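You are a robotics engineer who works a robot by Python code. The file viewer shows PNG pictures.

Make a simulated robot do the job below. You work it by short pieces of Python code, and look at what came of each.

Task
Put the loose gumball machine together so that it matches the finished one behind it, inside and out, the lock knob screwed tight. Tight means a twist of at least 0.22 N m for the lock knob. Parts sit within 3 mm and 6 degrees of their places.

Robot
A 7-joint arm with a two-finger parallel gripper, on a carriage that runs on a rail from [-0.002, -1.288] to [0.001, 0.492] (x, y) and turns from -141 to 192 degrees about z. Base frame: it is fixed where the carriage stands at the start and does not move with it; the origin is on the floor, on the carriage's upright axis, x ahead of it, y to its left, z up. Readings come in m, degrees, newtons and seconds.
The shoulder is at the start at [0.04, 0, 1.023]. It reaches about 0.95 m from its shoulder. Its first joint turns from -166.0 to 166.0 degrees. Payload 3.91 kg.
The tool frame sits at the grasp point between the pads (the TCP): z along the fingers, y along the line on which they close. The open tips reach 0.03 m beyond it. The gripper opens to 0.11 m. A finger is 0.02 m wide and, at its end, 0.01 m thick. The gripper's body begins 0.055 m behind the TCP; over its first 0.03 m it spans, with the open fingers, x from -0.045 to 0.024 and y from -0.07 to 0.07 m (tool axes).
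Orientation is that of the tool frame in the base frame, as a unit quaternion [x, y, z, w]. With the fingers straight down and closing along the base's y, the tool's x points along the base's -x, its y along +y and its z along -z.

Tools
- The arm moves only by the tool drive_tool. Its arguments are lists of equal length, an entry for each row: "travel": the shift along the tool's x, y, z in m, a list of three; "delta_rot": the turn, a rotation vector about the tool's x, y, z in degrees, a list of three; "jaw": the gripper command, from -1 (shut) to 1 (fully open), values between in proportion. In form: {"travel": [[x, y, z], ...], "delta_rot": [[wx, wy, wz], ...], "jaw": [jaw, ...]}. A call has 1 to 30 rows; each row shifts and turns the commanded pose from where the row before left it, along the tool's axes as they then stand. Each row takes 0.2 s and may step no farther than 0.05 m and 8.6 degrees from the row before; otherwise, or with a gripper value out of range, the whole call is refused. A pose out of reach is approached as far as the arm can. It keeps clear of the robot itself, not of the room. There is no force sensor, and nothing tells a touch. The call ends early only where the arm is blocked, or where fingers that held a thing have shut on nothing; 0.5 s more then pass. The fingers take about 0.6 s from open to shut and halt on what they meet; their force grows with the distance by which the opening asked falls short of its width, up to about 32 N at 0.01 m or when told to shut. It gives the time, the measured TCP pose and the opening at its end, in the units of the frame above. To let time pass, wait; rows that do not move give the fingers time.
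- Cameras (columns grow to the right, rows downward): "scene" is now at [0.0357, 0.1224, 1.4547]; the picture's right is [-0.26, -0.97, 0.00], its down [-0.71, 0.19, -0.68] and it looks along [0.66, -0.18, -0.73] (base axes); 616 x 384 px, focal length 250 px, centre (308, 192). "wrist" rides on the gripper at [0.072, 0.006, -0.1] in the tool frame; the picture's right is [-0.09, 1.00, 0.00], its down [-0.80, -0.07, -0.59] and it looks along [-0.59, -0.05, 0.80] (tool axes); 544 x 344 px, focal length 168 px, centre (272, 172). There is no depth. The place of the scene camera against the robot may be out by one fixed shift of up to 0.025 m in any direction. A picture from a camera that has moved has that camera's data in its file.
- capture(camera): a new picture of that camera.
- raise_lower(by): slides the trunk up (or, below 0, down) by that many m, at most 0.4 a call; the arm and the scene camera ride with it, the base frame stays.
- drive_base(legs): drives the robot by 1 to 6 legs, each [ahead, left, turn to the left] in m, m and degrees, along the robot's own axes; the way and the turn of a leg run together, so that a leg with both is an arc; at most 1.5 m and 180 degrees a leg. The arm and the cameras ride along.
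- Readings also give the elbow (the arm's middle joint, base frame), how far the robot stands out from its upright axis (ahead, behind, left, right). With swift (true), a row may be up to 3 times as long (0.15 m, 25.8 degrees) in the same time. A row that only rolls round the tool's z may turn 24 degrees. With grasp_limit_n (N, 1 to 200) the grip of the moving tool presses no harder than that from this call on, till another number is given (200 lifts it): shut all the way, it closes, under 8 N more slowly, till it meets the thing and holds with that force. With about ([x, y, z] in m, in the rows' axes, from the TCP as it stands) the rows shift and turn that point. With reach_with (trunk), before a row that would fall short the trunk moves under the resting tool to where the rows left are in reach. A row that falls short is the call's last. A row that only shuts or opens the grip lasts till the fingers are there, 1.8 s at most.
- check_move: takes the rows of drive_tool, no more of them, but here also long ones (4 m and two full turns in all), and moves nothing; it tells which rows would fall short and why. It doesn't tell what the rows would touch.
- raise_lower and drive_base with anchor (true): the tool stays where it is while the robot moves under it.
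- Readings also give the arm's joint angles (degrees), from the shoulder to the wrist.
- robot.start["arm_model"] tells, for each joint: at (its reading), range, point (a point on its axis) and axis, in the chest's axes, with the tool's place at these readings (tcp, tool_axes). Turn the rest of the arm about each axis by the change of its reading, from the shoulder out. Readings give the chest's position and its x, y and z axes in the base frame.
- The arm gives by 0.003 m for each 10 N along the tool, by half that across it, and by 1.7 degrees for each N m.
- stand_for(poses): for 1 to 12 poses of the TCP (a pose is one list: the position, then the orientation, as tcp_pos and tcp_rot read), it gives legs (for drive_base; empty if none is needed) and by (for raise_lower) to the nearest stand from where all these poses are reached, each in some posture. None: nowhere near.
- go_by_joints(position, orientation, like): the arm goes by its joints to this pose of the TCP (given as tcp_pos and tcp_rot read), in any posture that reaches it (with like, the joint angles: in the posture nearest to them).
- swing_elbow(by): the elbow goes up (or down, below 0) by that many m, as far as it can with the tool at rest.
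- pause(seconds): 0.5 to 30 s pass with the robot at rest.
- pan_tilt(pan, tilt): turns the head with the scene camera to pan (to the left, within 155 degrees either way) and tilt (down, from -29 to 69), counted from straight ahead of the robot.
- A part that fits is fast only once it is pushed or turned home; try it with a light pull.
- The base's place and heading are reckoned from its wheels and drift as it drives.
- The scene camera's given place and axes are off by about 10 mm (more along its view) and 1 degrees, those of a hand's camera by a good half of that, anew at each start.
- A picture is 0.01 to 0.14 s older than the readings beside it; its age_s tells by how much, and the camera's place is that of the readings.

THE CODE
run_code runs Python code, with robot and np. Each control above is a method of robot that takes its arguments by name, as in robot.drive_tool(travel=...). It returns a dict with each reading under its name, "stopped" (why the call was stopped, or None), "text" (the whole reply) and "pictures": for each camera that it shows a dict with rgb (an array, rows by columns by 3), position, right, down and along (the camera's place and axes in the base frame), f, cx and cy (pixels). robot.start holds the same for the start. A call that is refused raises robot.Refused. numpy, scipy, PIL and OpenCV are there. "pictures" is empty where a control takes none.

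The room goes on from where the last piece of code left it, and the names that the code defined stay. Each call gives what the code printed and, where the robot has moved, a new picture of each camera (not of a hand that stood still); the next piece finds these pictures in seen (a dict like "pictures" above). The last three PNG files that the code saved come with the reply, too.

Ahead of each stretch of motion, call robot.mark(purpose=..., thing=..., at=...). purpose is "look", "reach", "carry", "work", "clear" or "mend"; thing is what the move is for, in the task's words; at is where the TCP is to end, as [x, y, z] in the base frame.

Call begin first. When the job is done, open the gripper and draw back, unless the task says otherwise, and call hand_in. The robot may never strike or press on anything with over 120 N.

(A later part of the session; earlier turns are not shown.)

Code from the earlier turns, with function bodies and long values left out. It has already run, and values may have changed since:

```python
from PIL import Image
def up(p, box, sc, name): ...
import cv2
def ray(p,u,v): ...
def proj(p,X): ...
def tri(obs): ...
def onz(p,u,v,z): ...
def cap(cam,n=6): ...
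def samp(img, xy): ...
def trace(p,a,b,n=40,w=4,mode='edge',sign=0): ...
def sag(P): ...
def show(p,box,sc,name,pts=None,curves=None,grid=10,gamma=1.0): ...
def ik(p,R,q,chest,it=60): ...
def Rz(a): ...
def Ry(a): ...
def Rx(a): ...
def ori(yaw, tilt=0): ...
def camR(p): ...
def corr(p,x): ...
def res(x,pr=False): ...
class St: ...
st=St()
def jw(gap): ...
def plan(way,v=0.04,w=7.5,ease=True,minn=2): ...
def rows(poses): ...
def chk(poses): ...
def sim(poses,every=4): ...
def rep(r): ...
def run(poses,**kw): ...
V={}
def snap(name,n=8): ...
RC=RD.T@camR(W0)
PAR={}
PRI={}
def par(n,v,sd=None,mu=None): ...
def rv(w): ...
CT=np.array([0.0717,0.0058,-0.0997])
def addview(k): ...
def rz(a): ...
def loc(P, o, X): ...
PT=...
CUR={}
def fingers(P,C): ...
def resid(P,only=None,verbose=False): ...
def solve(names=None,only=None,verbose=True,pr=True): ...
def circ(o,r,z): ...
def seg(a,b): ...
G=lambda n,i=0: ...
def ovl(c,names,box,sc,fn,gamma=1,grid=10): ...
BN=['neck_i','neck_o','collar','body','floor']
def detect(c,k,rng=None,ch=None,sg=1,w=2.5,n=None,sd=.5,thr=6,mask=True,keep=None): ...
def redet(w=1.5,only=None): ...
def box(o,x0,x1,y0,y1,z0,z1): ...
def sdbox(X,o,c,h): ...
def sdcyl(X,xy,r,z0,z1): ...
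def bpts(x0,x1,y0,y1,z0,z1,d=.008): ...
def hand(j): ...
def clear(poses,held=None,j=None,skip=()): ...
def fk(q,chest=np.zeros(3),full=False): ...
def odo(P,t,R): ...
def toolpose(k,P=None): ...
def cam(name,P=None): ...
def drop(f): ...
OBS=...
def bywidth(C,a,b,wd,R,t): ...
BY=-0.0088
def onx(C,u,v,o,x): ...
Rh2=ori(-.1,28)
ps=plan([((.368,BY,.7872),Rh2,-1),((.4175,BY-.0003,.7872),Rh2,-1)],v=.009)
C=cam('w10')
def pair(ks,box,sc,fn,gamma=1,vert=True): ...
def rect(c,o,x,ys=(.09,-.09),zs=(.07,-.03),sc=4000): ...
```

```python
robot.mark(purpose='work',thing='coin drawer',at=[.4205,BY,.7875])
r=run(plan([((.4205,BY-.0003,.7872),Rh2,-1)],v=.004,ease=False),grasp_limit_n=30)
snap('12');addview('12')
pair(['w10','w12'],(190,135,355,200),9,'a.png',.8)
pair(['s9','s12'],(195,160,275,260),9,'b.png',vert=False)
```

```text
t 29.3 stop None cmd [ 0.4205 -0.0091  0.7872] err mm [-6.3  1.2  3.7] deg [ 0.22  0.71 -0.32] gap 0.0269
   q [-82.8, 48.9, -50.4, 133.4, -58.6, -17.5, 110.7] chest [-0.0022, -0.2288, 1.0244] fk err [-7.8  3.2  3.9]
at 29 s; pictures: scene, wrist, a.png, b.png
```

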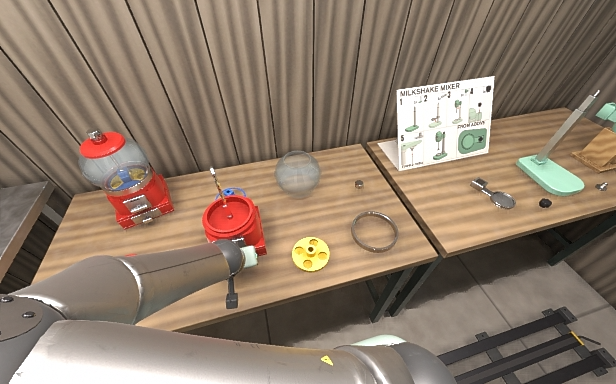

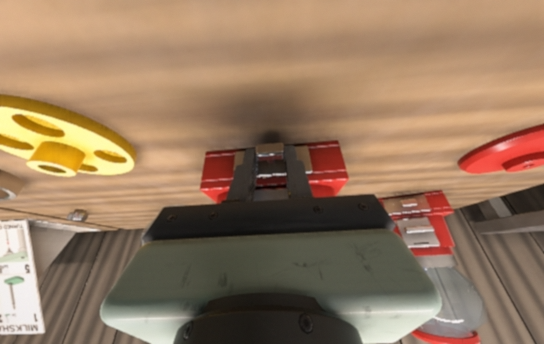

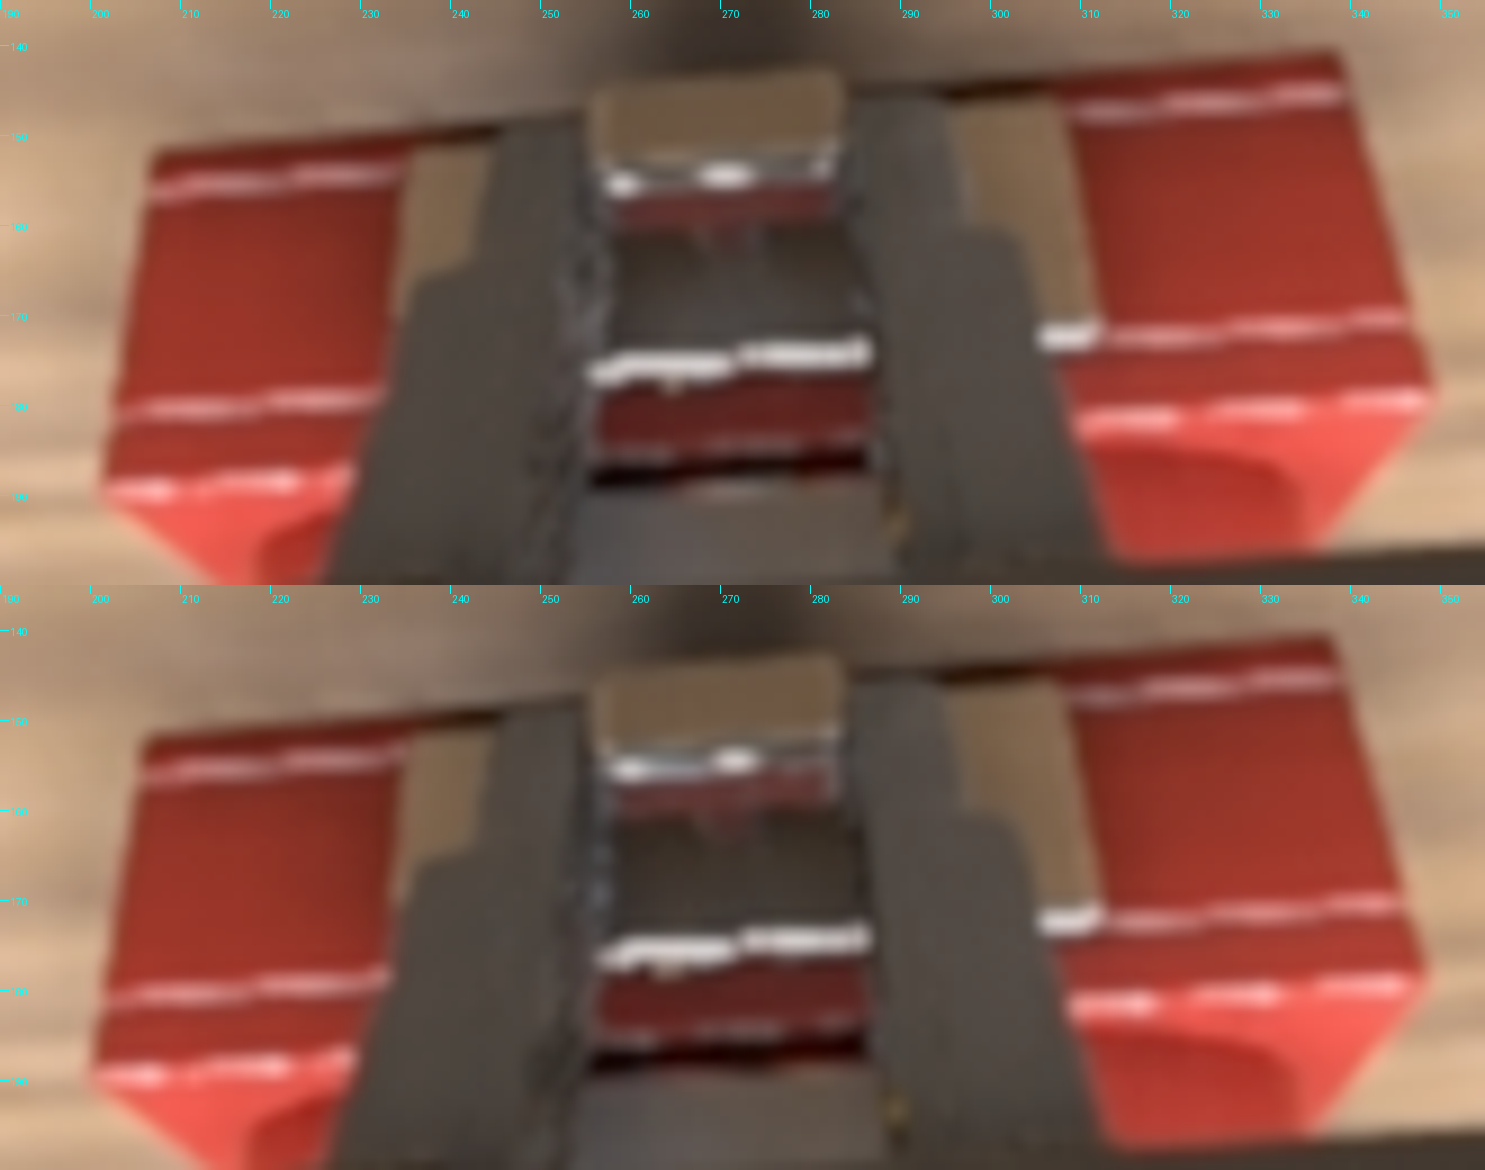

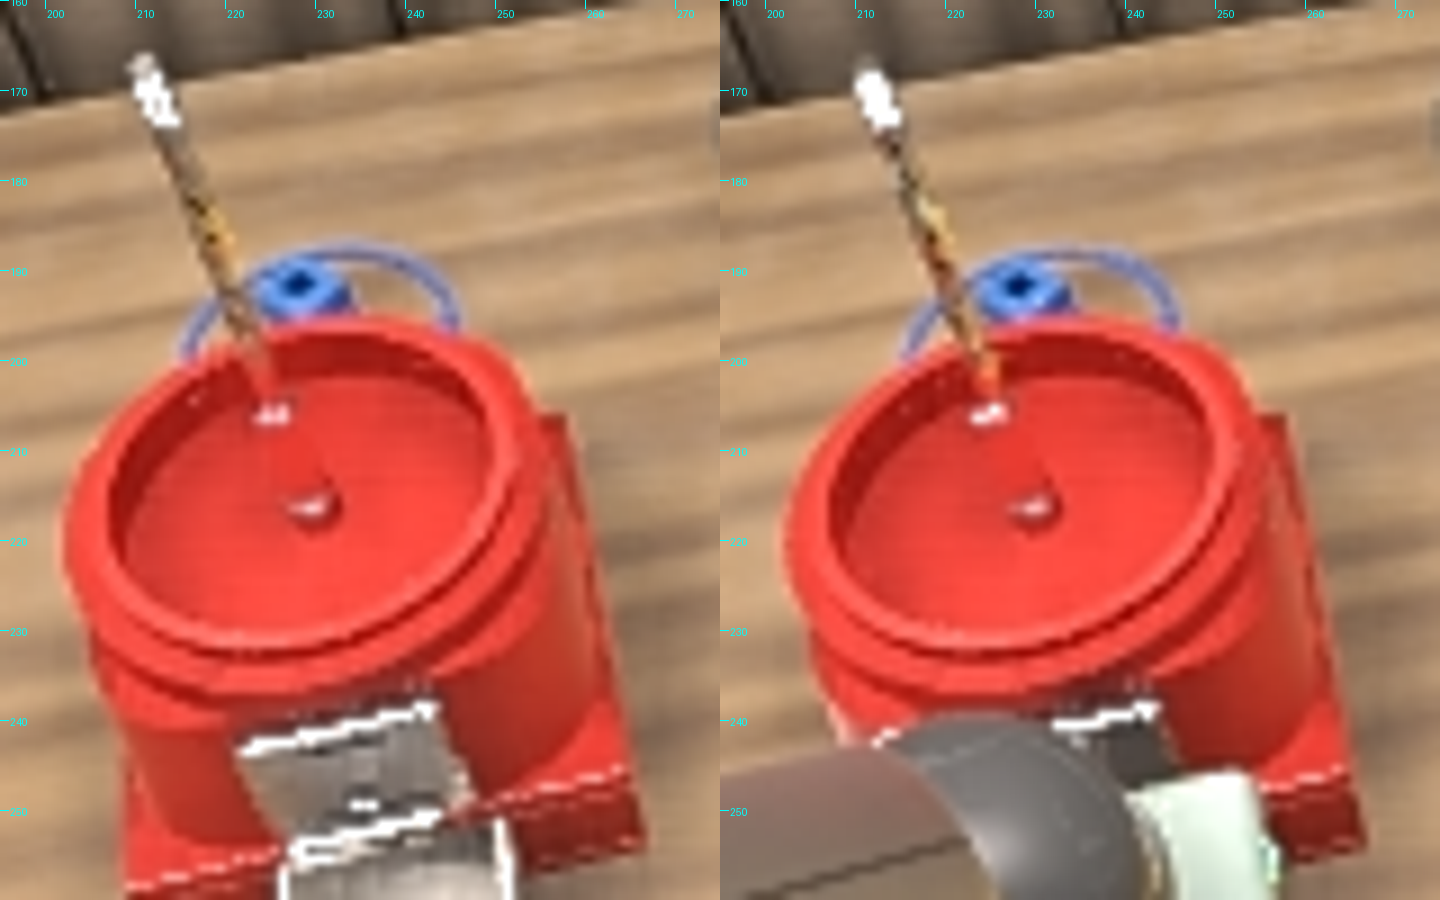

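```python
def top(c,o,z,half=.075,sc=3200,rel=True,rings=(),lines=()):
    X,Y=np.meshgrid(np.arange(half,-half,-1/sc),np.arange(half,-half,-1/sc),indexing='ij')
    Q=np.stack([X.ravel(),Y.ravel(),np.full(X.size,z)],1)
    Q=loc(PAR,o,Q) if rel else Q+loc(PAR,o,[0,0,0])
    uv=proj(cam(c),Q).reshape(*Y.shape,2).astype(np.float32)-.5
    im=cv2.remap(V[c[1:]][c[0]]['rgb'],uv[...,0],uv[...,1],cv2.INTER_CUBIC);n=int(half*sc)
    cv2.line(im,(n,0),(n,2*n),(0,255,255),1);cv2.line(im,(0,n),(2*n,n),(0,255,255),1)
    for r_ in rings:cv2.circle(im,(n,n),int(r_*sc),(0,255,0),1)
    for l in lines:cv2.polylines(im,[np.int32([(n-y*sc,n-x*sc) for x,y in l])],False,(255,0,255),1)
    cv2.putText(im,c+' '+o,(10,20),0,.6,(0,255,0),2);return im
def tile(ims,n,fn):
    while len(ims)%n:ims.append(ims[0]*0)
    Image.fromarray(np.vstack([np.hstack(ims[i:i+n]) for i in range(0,len(ims),n)])).save(fn)
for c in['w7','w8','w9']:
    detect(c,'wh_hub',(40,200),'lum',w=3);detect(c,'wh_h',None,'lum',-1,w=2.5)
    hc=proj(cam(c),PT['wheel'](PAR))[0];detect(c,'wh_o',None,'lum',w=3,keep=lambda u,v,hc=hc:np.hypot(u-hc[0],v-hc[1])>34)
PT['rFLt']=lambda P:loc(P,'ref',[-P['pl'][0],P['pl'][0],P['pl'][1]])
OBS+=[('w8','rFLb',(445.6,206.7),.7),('w8','rFLt',(460.2,229.8),.7),('w9','bFRb',(221.3,171.3),.5),('w9','bFLb',(329.2,163.2),.5)]
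solve(verbose=False,pr=['XW','XS','zt','base','ref','wheel','whs','whh','od','d7','d8','d9'])
tile([top('s9','wheel',.011,rings=[.035]),top('w1','wheel',.011,rings=[.035]),top('w8','wheel',.011,rings=[.035]),top('w1','ref',.125,rings=[.035,.056]),top('s0','ref',.125,rings=[.035,.056]),top('s9','ref',.125,rings=[.035,.056]),top('w2','blue',.002,rel=False,rings=[.056]),top('w2','blue',.036,rel=False),top('w1','blue',.036,rel=False)],3,'a.png')
```

```text
XW [ 0.0025  0.0009 -0.0229  0.0154 -0.0028 -0.0002 -0.0001] +- [0.0004 0.0009 0.0008 0.0009 0.0012 0.0009 0.0013]
XS [-0.0074  0.016   0.0381 -0.0003  0.0066  0.012   0.0001] +- [0.0012 0.0013 0.0016 0.0014 0.0016 0.001  0.0017]
zt [0.741] +- [0.0011]
base [ 0.521  -0.0093 -0.0027] +- [0.0004 0.0003 0.0023]
ref [0.7523 0.2913 0.271 ] +- [0.0014 0.0014 0.0161]
wheel [ 0.4055 -0.2122  0.0083] +- [0.0004 0.0004 0.0498]
whs [0.0558 0.0109 0.0326] +- [0.0001 0.0003 0.0003]
whh [0.0076 0.0153] +- [0.0002 0.0002]
od [ 0.0008  0.     -0.0002] +- [0.0004 0.0006 0.0011]
d7 [-0.0002  0.0002 -0.0002  0.0005  0.0002 -0.0002] +- [0.0003 0.0003 0.0003 0.001  0.0011 0.0011]
d8 [ 0.0004 -0.0001  0.0002  0.0005  0.0002  0.0002] +- [0.0003 0.0003 0.0003 0.0009 0.0011 0.001 ]
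d9 [-0.0001 -0.0004  0.      0.0005  0.0003 -0.0006] +- [0.0003 0.0003 0.0003 0.001  0.0011 0.0011]
at 29 s; pictures: a.png
```

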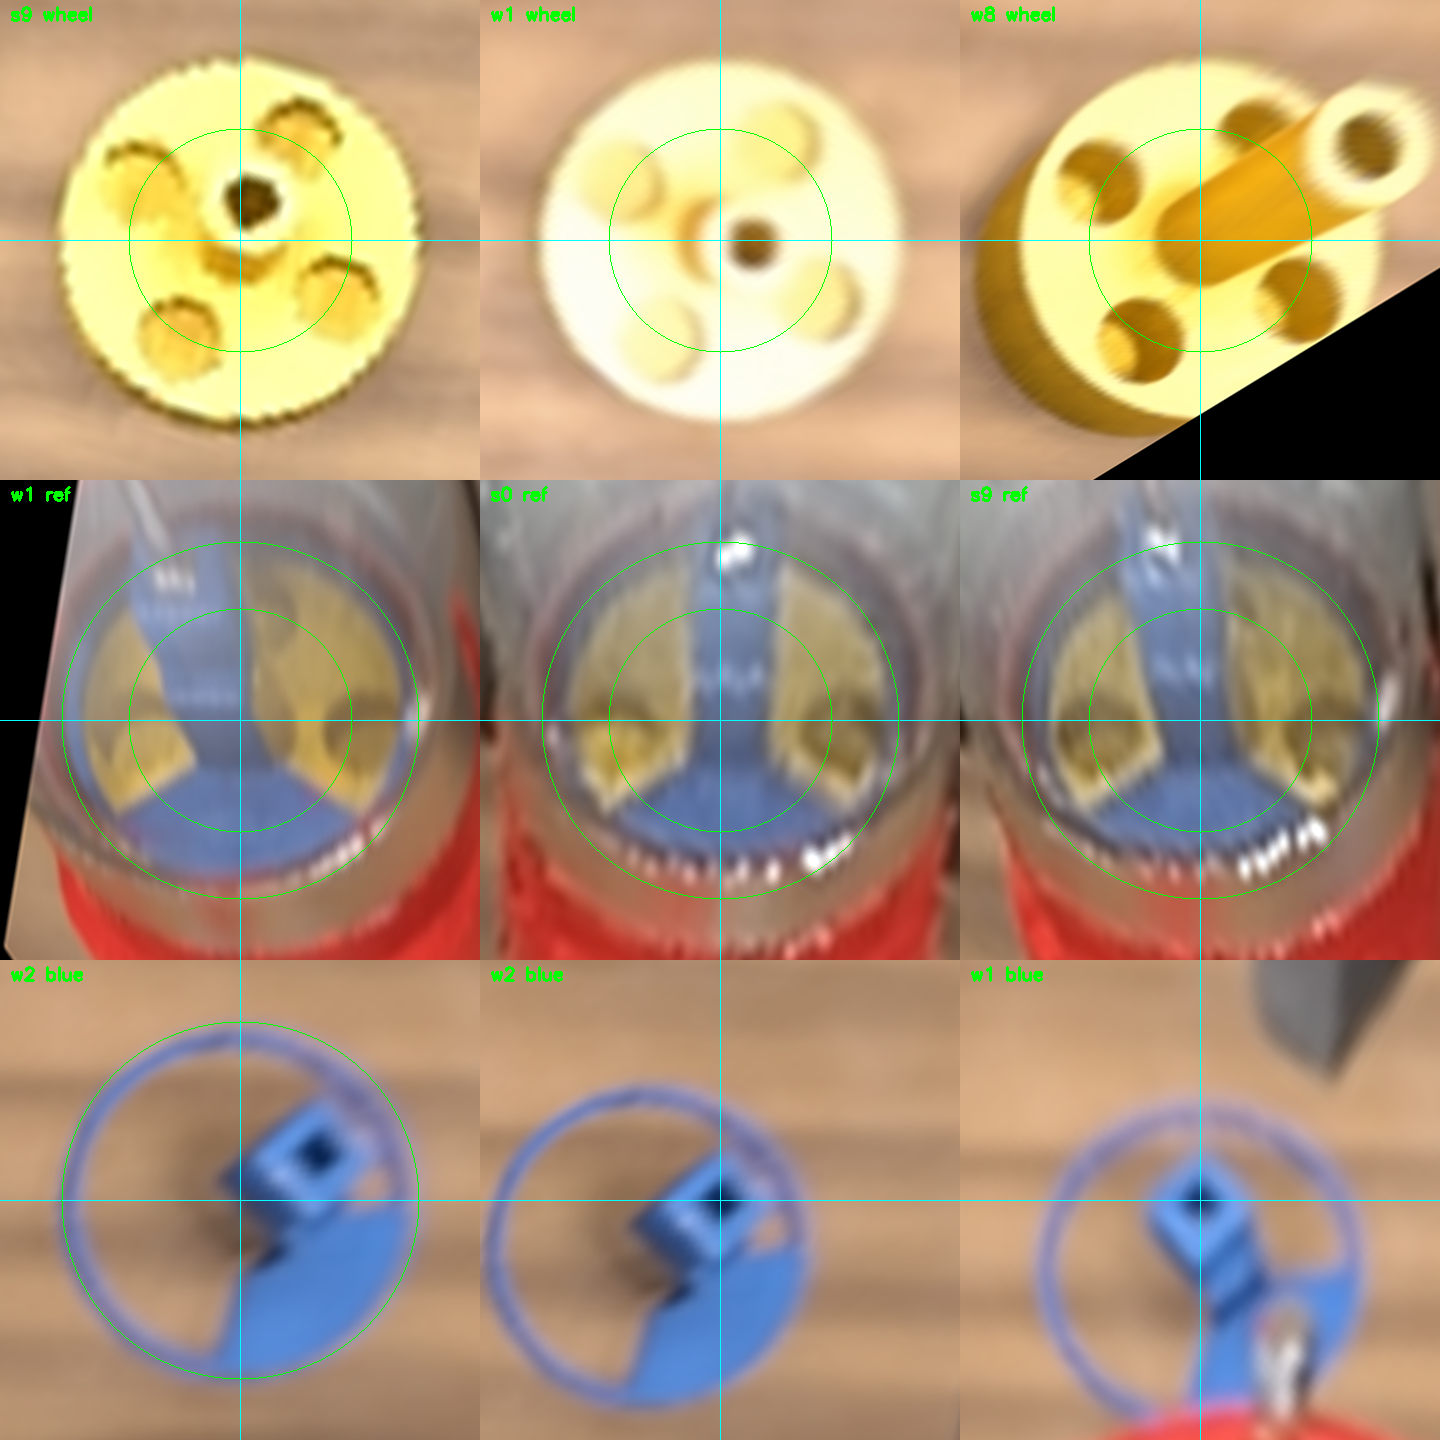

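```python
def wire(x0,x1,y0,y1,z0,z1):
    return np.array([(x0,y0,z0),(x1,y0,z0),(x1,y1,z0),(x0,y1,z0),(x0,y0,z0),(x0,y0,z1),(x1,y0,z1),(x1,y0,z0),(x1,y0,z1),(x1,y1,z1),(x1,y1,z0),(x1,y1,z1),(x0,y1,z1),(x0,y1,z0),(x0,y1,z1),(x0,y0,z1)])
def handpic(k,ws,half=45,sc=8):
    C=cam('s'+k);t,R=toolpose(k);c=proj(C,t+R@[.02,0,-.08])[0].astype(int)
    show(C,(c[0]-half,c[1]-half,c[0]+half,c[1]+half),sc,'/tmp/t.bmp',curves=[proj(C,w@R.T+t) for w in ws],gamma=.7);return np.array(Image.open('/tmp/t.bmp'))
ws=[wire(-.024,.024,-.07,.07,-.055,-.075),wire(-.014,.014,-.014,.014,-.028,0)@RC.T+CT+RC@PAR['XW'][:3],wire(-.045,-.03,0,.045,-.085,-.11)]
tile([handpic(k,ws) for k in('1','3','9','10')],2,'a.png')
```

```text
at 29 s; pictures: a.png
```

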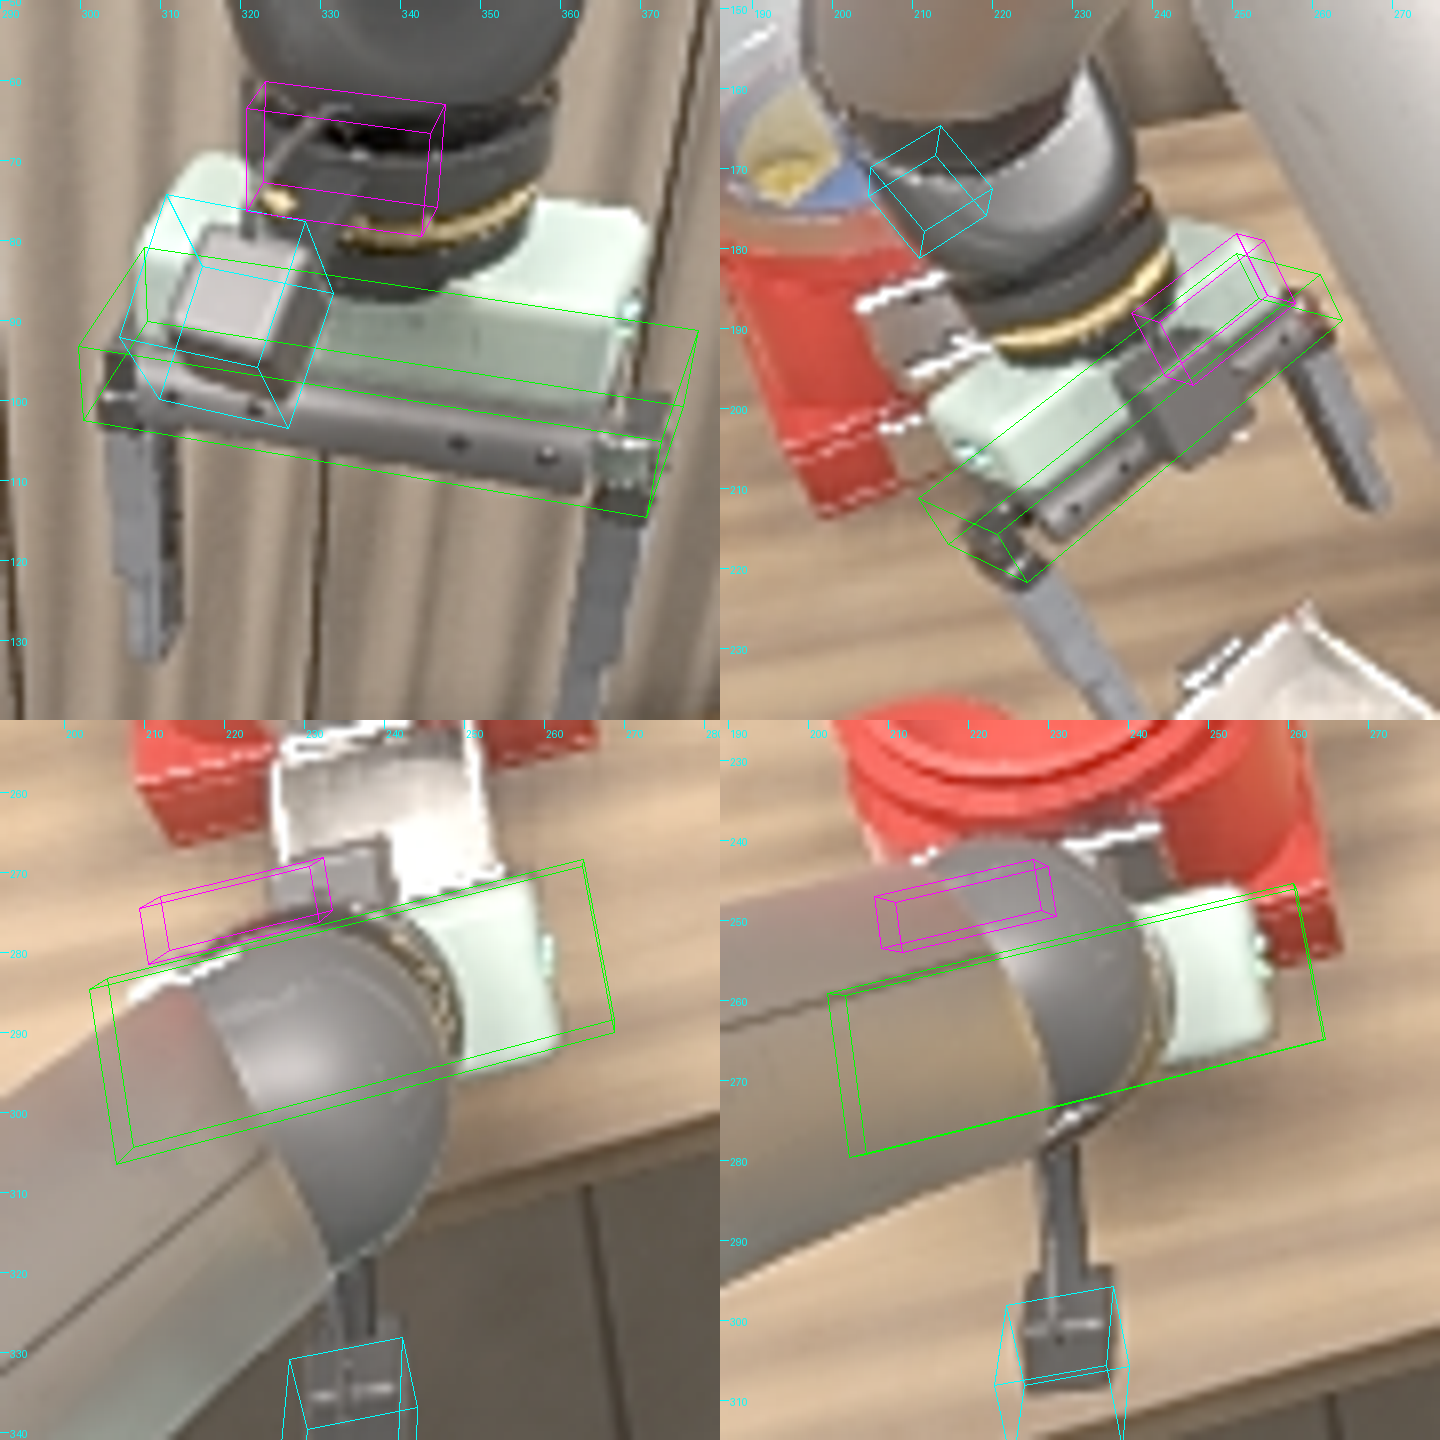

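```python
ZT=PAR['zt'][0]
BODY=np.vstack([bpts(-.024,.024,-.061,.061,-.075,-.055),bpts(-.045,-.024,-.017,.017,-.095,-.055,.005),bpts(-.024,.024,-.055,.055,-.112,-.075),bpts(-.012,.012,-.012,.012,-.032,-.004)@RC.T+CT,bpts(.03,.085,0,.012,-.14,-.12)])
PAR['blue'][2]=np.radians(39);PRI['blue'][0][2]=np.radians(39)
Rw=ori(60,36);gw=loc(PAR,'wheel',[0,0,.022])[0];pw=gw-.026*Rw[:,2];print(pw)
p0=np.array([.4148,BY,.7888])
ps=[(p0,Rh2,-1),(p0,Rh2,jw(.06))]
sv=(st.p,st.R,st.jaw);st.p,st.R,st.jaw=ps[-1]
ps+=plan([((.385,-.016,.81),ori(3,22),jw(.06)),((.395,-.125,.85),ori(33,17),jw(.06)),((.398,-.21,.84),ori(54,26),jw(.06)),(gw-.062*Rw[:,2],Rw,jw(.06))])
st.p,st.R,st.jaw=sv
clear(ps[2:]);sim(ps,2);print(chk(ps))
```

```text
[ 0.3978 -0.2254  0.784 ]
12 rows; {'table/hand': (26, 0), 'plinth/hand': (21, 0), 'body/hand': (26, 0), 'coin/hand': (15, 0), 'wheel/hand': (9, 11)}
0 [ 0.415 -0.009  0.789] [-84.  51. -52. 134. -56. -19. 109.] e0.000 elb [0.1  0.08 1.25] wr [ 0.32 -0.01  0.97]
2 [ 0.399 -0.011  0.798] [-83.  46. -50. 135. -61. -17. 110.] e0.000 elb [0.1  0.06 1.27] wr [ 0.31 -0.01  0.98]
4 [ 0.387 -0.037  0.826] [-77.  36. -50. 139. -78. -18. 107.] e0.000 elb [0.12 0.   1.32] wr [ 0.32 -0.05  1.02]
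6 [ 0.392 -0.091  0.846] [-71.  32. -56. 141. -87. -26.  90.] e0.000 elb [ 0.14 -0.03  1.33] wr [ 0.33 -0.12  1.04]
8 [ 0.396 -0.145  0.849] [-60.  32. -58. 143. -89. -36.  67.] e0.000 elb [ 0.18 -0.06  1.34] wr [ 0.34 -0.19  1.04]
10 [ 0.398 -0.197  0.843] [-45.  35. -57. 143. -87. -49.  41.] e0.000 elb [ 0.23 -0.08  1.32] wr [ 0.34 -0.26  1.03]
12 [ 0.391 -0.236  0.821] [-28.  43. -52. 142. -85. -64.  19.] e0.000 elb [ 0.3  -0.13  1.29] wr [ 0.33 -0.33  0.99]
13 [ 0.387 -0.244  0.813] [-24.  45. -51. 141. -84. -68.  14.] e0.000 elb [ 0.31 -0.14  1.27] wr [ 0.33 -0.35  0.98]
every row is in reach
at 29 s; pictures: scene, wrist
```

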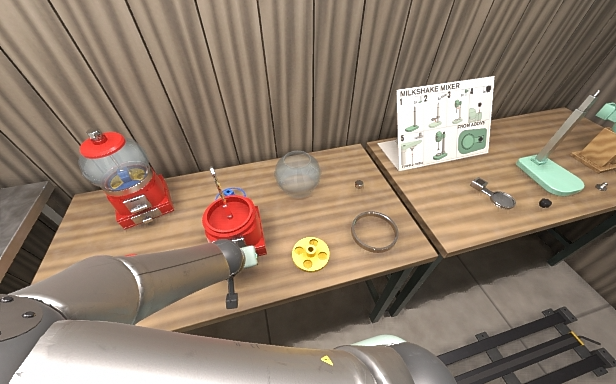

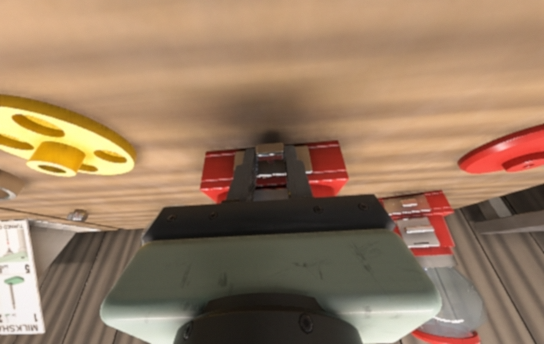

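```python
robot.mark(purpose='clear',thing='coin drawer',at=p0.tolist())
r=run(ps[:2])
robot.mark(purpose='reach',thing='yellow dispensing wheel',at=pw.tolist())
r=run(ps[2:])
snap('13');addview('13');ovl('w13',list(CUR),(150,90,480,260),5,'a.png')
```

```text
t 30.1 stop None cmd [ 0.4148 -0.0088  0.7888] err mm [0.1 0.2 1.1] deg [-0.03  0.09 -0.26] gap 0.06
   q [-83.9, 50.0, -51.3, 133.6, -56.8, -18.1, 109.8] chest [0.0002, -0.2304, 1.0229] fk err [ 0.5  1.  -0.1]
t 32.9 stop None cmd [ 0.3873 -0.2438  0.8132] err mm [ 0.1  1.1 -1.3] deg [0.21 0.21 0.02] gap 0.06
   q [-23.5, 44.3, -49.8, 142.1, -84.2, -67.0, 13.9] chest [-0.0, -0.2303, 1.0229] fk err [-1.1  1.4 -1.1]
at 33 s; pictures: scene, wrist, a.png
```

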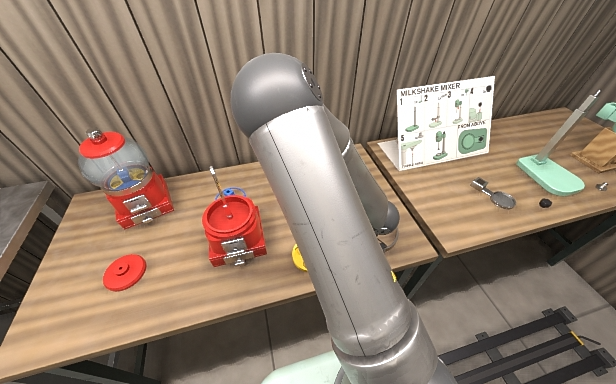

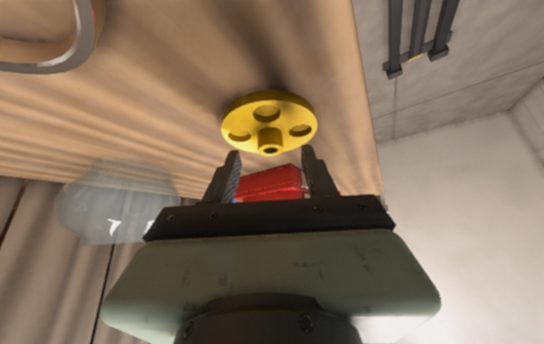

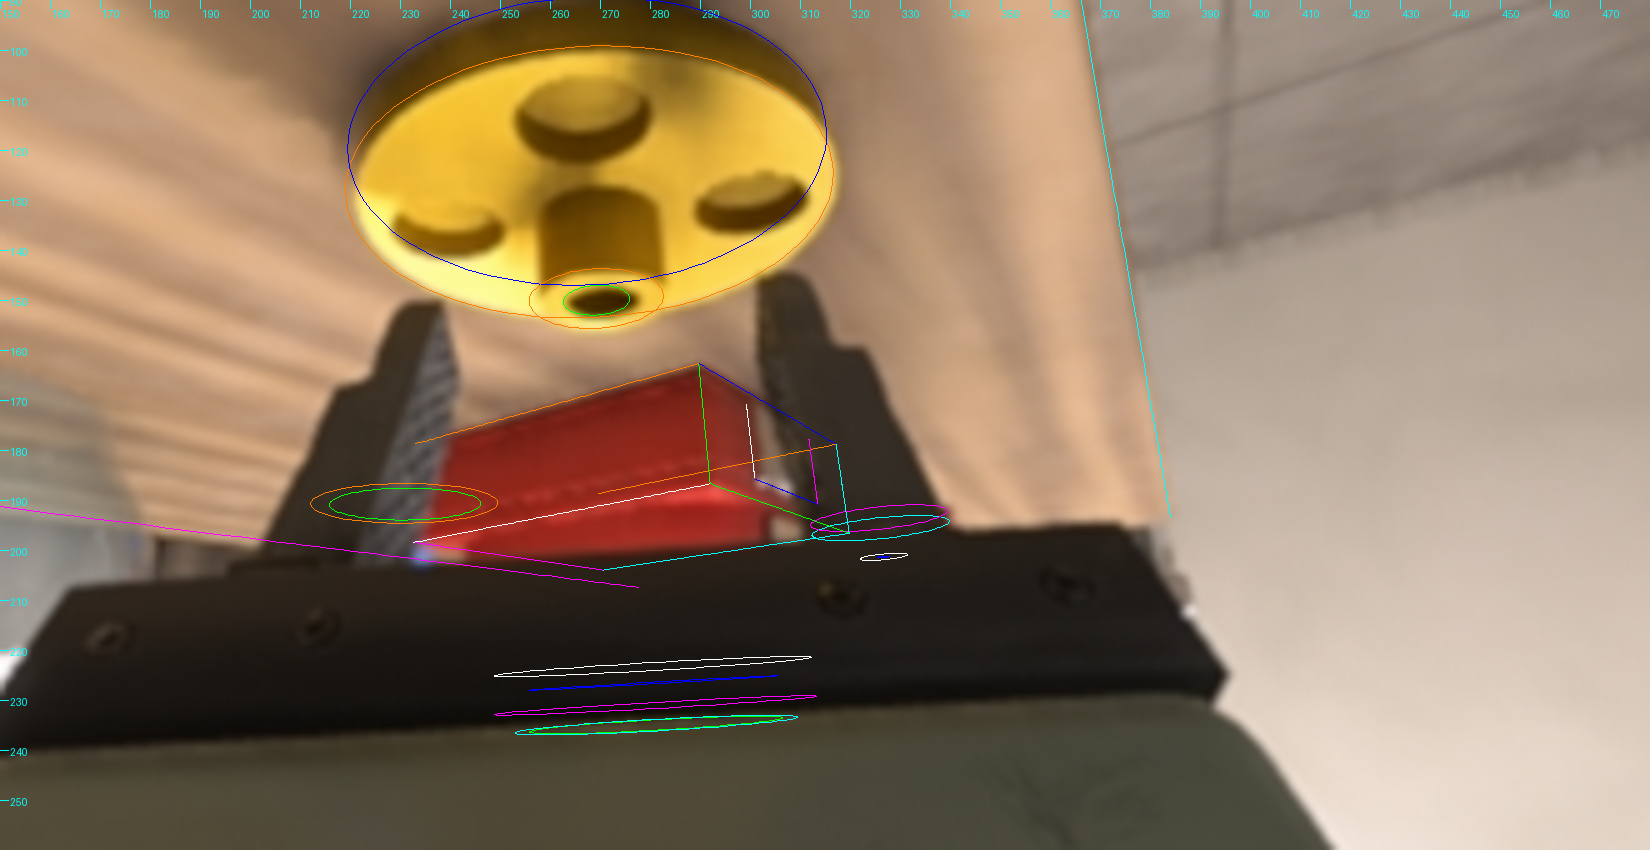

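```python
detect('w13','wh_h',None,'lum',-1,w=2.5);detect('w13','wh_o',None,'lum',w=3,keep=lambda u,v:(np.hypot(u-270,v-152)>17)&~((v>140)&(abs(u-270)>29)))
detect('w13','bFRbbBRb',(.05,.8),'red',0);detect('w13','tfront',w=3)
for k in V:
    if 'd'+k in PRI:PRI['d'+k][1][:3]=.0005
solve(verbose=False,pr=['XW','zt','base','wheel','whs','whh','od','d13','fing'])
t,R=toolpose('13');print('tool err',t-st.p,'hub in tool',R.T@(loc(PAR,'wheel',[0,0,.022])[0]-t))
tile([rect('s13','base',-.077),rect('s13','ref',-.077)],2,'a.png')
for c,o in[('s13','ref'),('s13','base')]:
    O=rz(PAR[o][2]).T@(cam(c)['position']-loc(PAR,o,[-.077,0,.039])[0]);print(c,o,O,O[2]/-O[0])
show(cam('w13'),(40,145,200,255),9,'b.png')
```

```text
XW [ 0.0025  0.0021 -0.0239  0.0165 -0.003   0.     -0.0001] +- [0.0004 0.0009 0.0007 0.0009 0.0012 0.0009 0.0013]
zt [0.7424] +- [0.001]
base [ 0.5209 -0.0092 -0.0039] +- [0.0004 0.0003 0.0022]
wheel [ 0.4049 -0.2119  0.0028] +- [0.0003 0.0004 0.0493]
whs [0.0558 0.011  0.0327] +- [0.0001 0.0002 0.0002]
fing [-0.0033 -0.0622  0.0006] +- [0.0014 0.0335 0.0003]
whh [0.0076 0.0153] +- [0.0001 0.0002]
od [ 0.0008  0.0004 -0.0009] +- [0.0004 0.0006 0.001 ]
d13 [ 0.     -0.0009  0.0002 -0.001   0.0007 -0.0002] +- [0.0003 0.0004 0.0003 0.0011 0.0011 0.001 ]
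tool err [-0.0014  0.0007 -0.0009] hub in tool [-0.0015 -0.0011  0.0602]
s13 ref [-0.7042 -0.1941  0.6357] 0.9027100599461282
s13 base [-0.3921 -0.0973  0.6357] 1.6214458981362463
at 33 s; pictures: a.png, b.png
```

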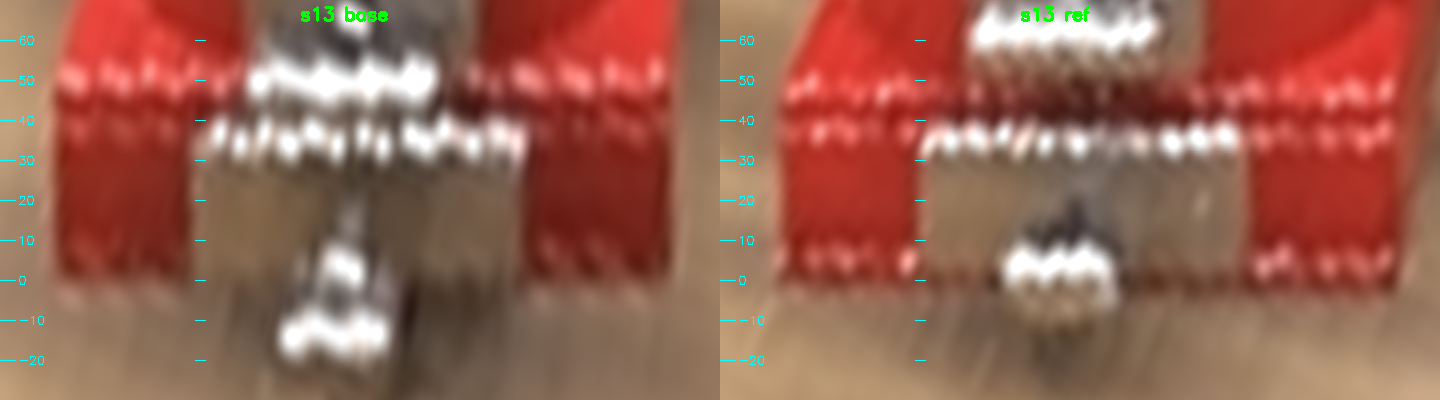

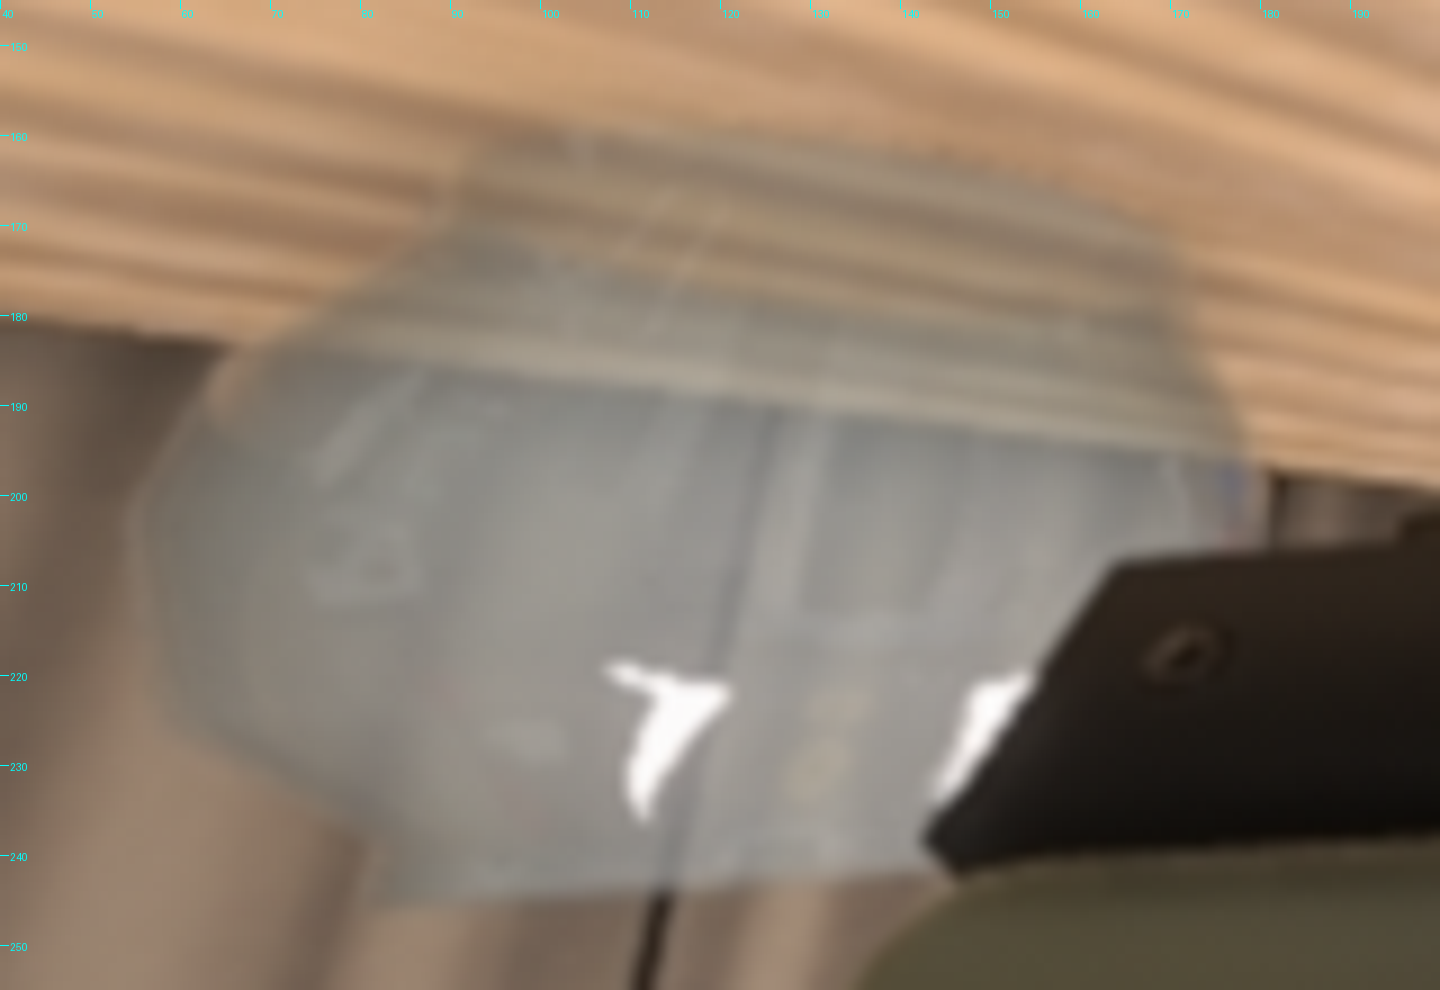

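```python
ZT=PAR['zt'][0]
gw=loc(PAR,'wheel',[0,0,.022])[0]+[.0007,-.0004,0];pw=gw-.026*Rw[:,2]
ps=plan([(pw,Rw,jw(.052))],v=.02)+[(pw,Rw,-1)]
r=run(ps,grasp_limit_n=25)
snap('14');addview('14');ovl('w14',['wh_o','wh_b','wh_h','wh_hub','bFRbbBRb','bFRv'],(190,100,350,210),9,'a.png')
```

```text
t 35.2 stop None cmd [ 0.398  -0.2255  0.7854] err mm [-0.4  1.4 -1.8] deg [0.06 0.25 0.  ] gap 0.0291
   q [-24.2, 48.8, -45.4, 140.5, -77.8, -67.0, 12.7] chest [0.0002, -0.2304, 1.0232] fk err [-0.8  2.  -1.3]
at 35 s; pictures: scene, wrist, a.png
```

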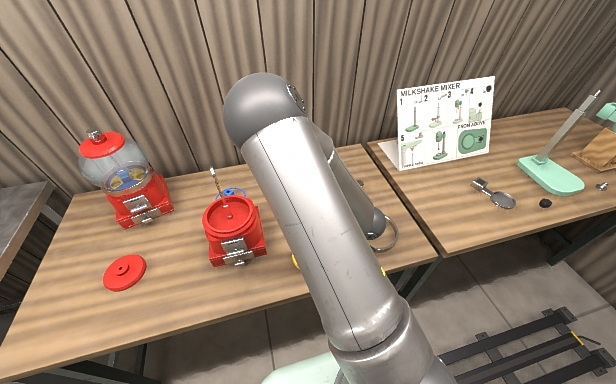

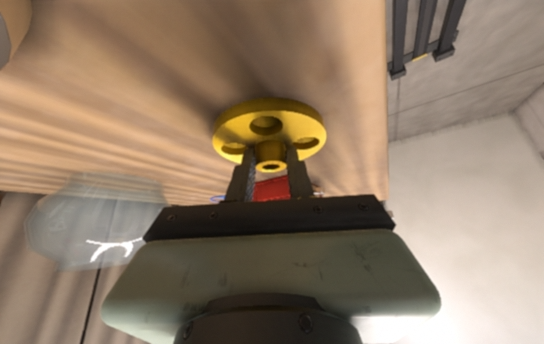

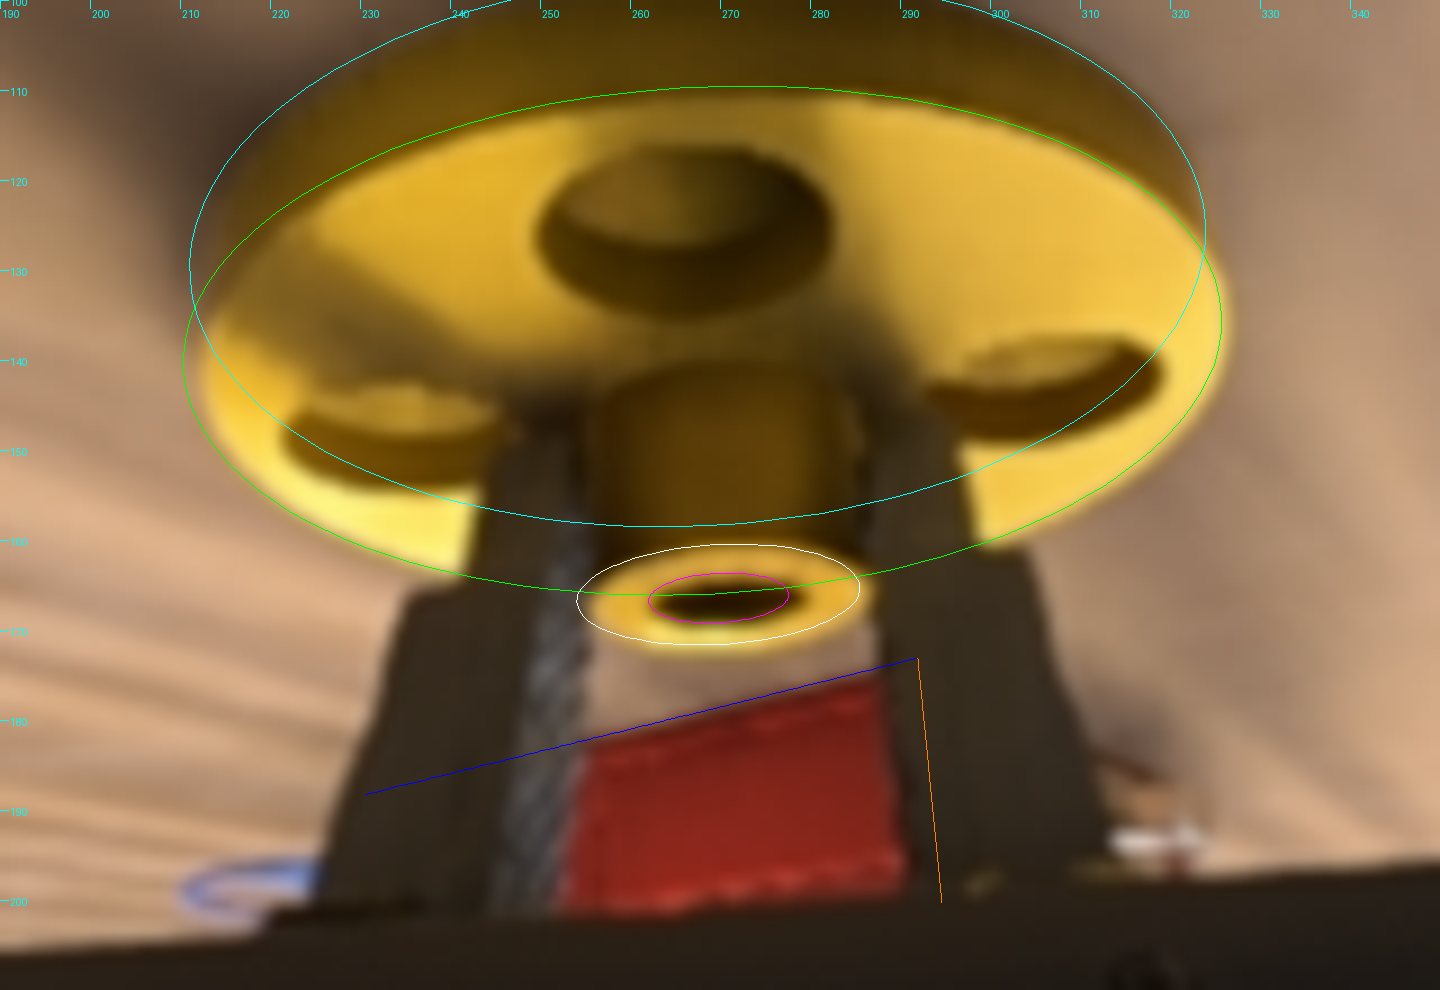

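```python
cam0=cam
def cam(name,P=None):
    q=cam0(name,P);q['key']=name[1:];return q
HR={}
def hloc(P,h,k,X):
    t,R=toolpose(k,P);x=P[h];Ro=R@HR[h]
    return (np.atleast_2d(X)@rv(x[3:]).T+x[:3])@Ro.T+t
def hcirc(h,r,z):
    def f(P,t,C):
        rr=r(P);return hloc(P,h,C['key'],np.stack([rr*np.cos(t),rr*np.sin(t),np.full(len(t),z(P))],1))
    f.closed=True;return f
def hold(h,k,o,Rc,heading,sdp=(.002,.0002,.002),sdr=(.004,.02,.004)):
    HR[h]=Rc.T@Rz(heading);t,R=toolpose(k);x=(R@HR[h]).T@(loc(PAR,o,[0,0,0])[0]-t);print('held at',x);x[1]=0
    par(h,np.r_[x,0,0,0],list(sdp)+list(sdr))
hold('hw','14','wheel',Rw,60)
CUR.update(hw_o=hcirc('hw',G('whs',0),G('whs',1)),hw_b=hcirc('hw',G('whs',0),lambda P:0),hw_h=hcirc('hw',G('whh',0),G('whs',2)),hw_hub=hcirc('hw',G('whh',1),G('whs',2)))
detect('w14','hw_h',None,'lum',-1,mask=False);detect('w14','hw_hub',None,'lum',mask=False);detect('w14','hw_o',None,'lum',mask=False,keep=lambda u,v:(v<140)|(abs(u-270)>38));detect('w14','bFRbbBRb',(.08,.5),'red',0);detect('w14','tfront',w=3)
solve(['hw','d14'],only=lambda c,k:c=='w14',pr=['hw','d14'])
def cylpts(r,z0,z1,n=24):
    a=np.linspace(0,2*np.pi,n,endpoint=False);return np.vstack([np.stack([r*np.cos(a),r*np.sin(a),np.full(n,z)],1) for z in(z0,z1)])
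def tcp_for(h,R,X): return np.array(X)-R@HR[h]@PAR[h][:3]
Rw2=ori(90-.2,36);BX,BY=PAR['base'][:2]
ptop=tcp_for('hw',Rw2,[BX,BY,ZT+.297+.008]);pseat=tcp_for('hw',Rw2,[BX,BY,ZT+.114]);print(ptop,pseat)
ps=plan([((.405,-.222,.85),ori(64,36),-1),((.495,-.125,1.07),ori(85,36),-1),(ptop+[0,-.04,.004],ori(89,36),-1),(ptop,Rw2,-1)])
clear(ps,(cylpts(.056,0,.011)+PAR['hw'][:3])@HR['hw'].T,jw(.03),skip=['wheel']);sim(ps+[(pseat,Rw2,-1)],3);print(chk(ps+[(pseat,Rw2,-1)]))
```

```text
held at [ 0.0142 -0.0013 -0.0419]
w14 hw_h 11 m0.22 s0.22 | w14 hw_hub 23 m-0.18 s0.19 | w14 hw_o 30 m0.05 s0.20 | w14 bFRbbBRb 9 m0.20 s0.05 | w14 tfront 29 m0.03 s1.02 | 
hw [ 0.0159 -0.0001 -0.0419 -0.0033 -0.007  -0.    ] +- [0.0004 0.0001 0.0002 0.0026 0.0047 0.004 ]
d14 [-0.0006 -0.0002 -0.0004 -0.0005  0.0007  0.0008] +- [0.0001 0.0004 0.0003 0.0011 0.0012 0.0009]
[ 0.5208 -0.0251  1.0893] [ 0.5208 -0.0251  0.8983]
13 rows; {'table/hand': (28, 0), 'table/held': (16, 0), 'rod/held': (12, 10), 'rod/hand': (22, 12)}
0 [ 0.399 -0.225  0.801] [-25.  46. -47. 141. -81. -66.  14.] e0.000 elb [ 0.32 -0.13  1.27] wr [ 0.34 -0.33  0.97]
3 [ 0.418 -0.213  0.905] [ -35.   29.  -58.  136. -104.  -64.   32.] e0.000 elb [ 0.23 -0.14  1.34] wr [ 0.37 -0.32  1.07]
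6 [ 0.46  -0.171  1.012] [ -46.   20.  -63.  122. -120.  -69.   53.] e0.000 elb [ 0.17 -0.15  1.37] wr [ 0.43 -0.29  1.18]
9 [ 0.506 -0.107  1.081] [ -49.   22.  -60.  105. -123.  -78.   63.] e0.000 elb [ 0.17 -0.13  1.37] wr [ 0.5  -0.23  1.25]
12 [ 0.521 -0.025  1.089] [ -53.   26.  -57.   99. -120.  -78.   70.] e0.000 elb [ 0.18 -0.1   1.36] wr [ 0.52 -0.15  1.26]
13 [ 0.521 -0.025  0.898] [ -45.   42.  -46.  109. -103.  -67.   47.] e0.000 elb [ 0.25 -0.06  1.29] wr [ 0.52 -0.15  1.06]
every row is in reach
at 35 s; pictures: scene, wrist
```

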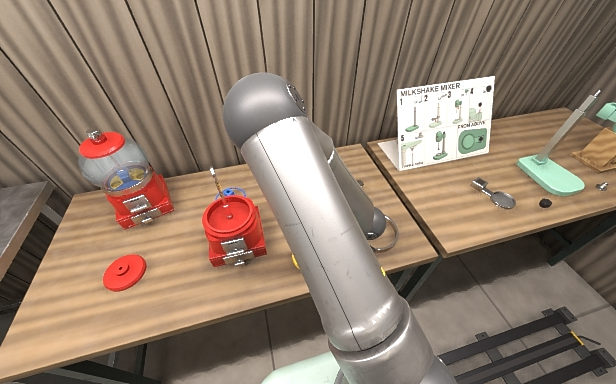

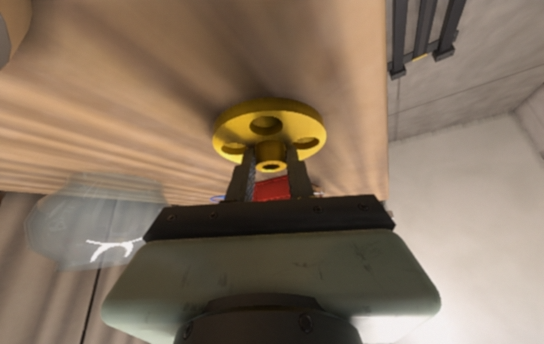

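```python
robot.mark(purpose='carry',thing='yellow dispensing wheel',at=pseat.tolist())
r=run(ps)
snap('15');addview('15')
par('rodr',[.004])
def rodside(sgn,r,z0,z1):
    def f(P,t,C):
        c=loc(P,'base',[0,0,0])[0];d=c[:2]-C['position'][:2];d/=np.linalg.norm(d);n=np.array([-d[1],d[0],0])*sgn*r(P)
        return c+n+np.outer(z0+t*(z1-z0),[0,0,1])
    f.closed=False;return f
CUR['rodL']=rodside(1,G('rodr'),.165,.297);CUR['rodR']=rodside(-1,G('rodr'),.165,.297)
BA=['neck_i','neck_o','collar','floor','rodL','rodR','bFRbbBRb','bFRv','bFLtbFRt','bFRtbBRt','bl_o']
ovl('w15',BA+['hw_o','hw_b','hw_h','hw_hub'],(130,0,400,200),6,'a.png')
```

```text
t 38.3 stop None cmd [ 0.5208 -0.0251  1.0893] err mm [ 0.3 -0.1 -0.9] deg [ 0.08  0.33 -0.29] gap 0.0291
   q [-53.8, 26.4, -57.7, 98.6, -119.8, -78.4, 69.6] chest [0.0002, -0.2305, 1.0231] fk err [ 0.7 -0.1 -0.9]
at 38 s; pictures: scene, wrist, a.png
```

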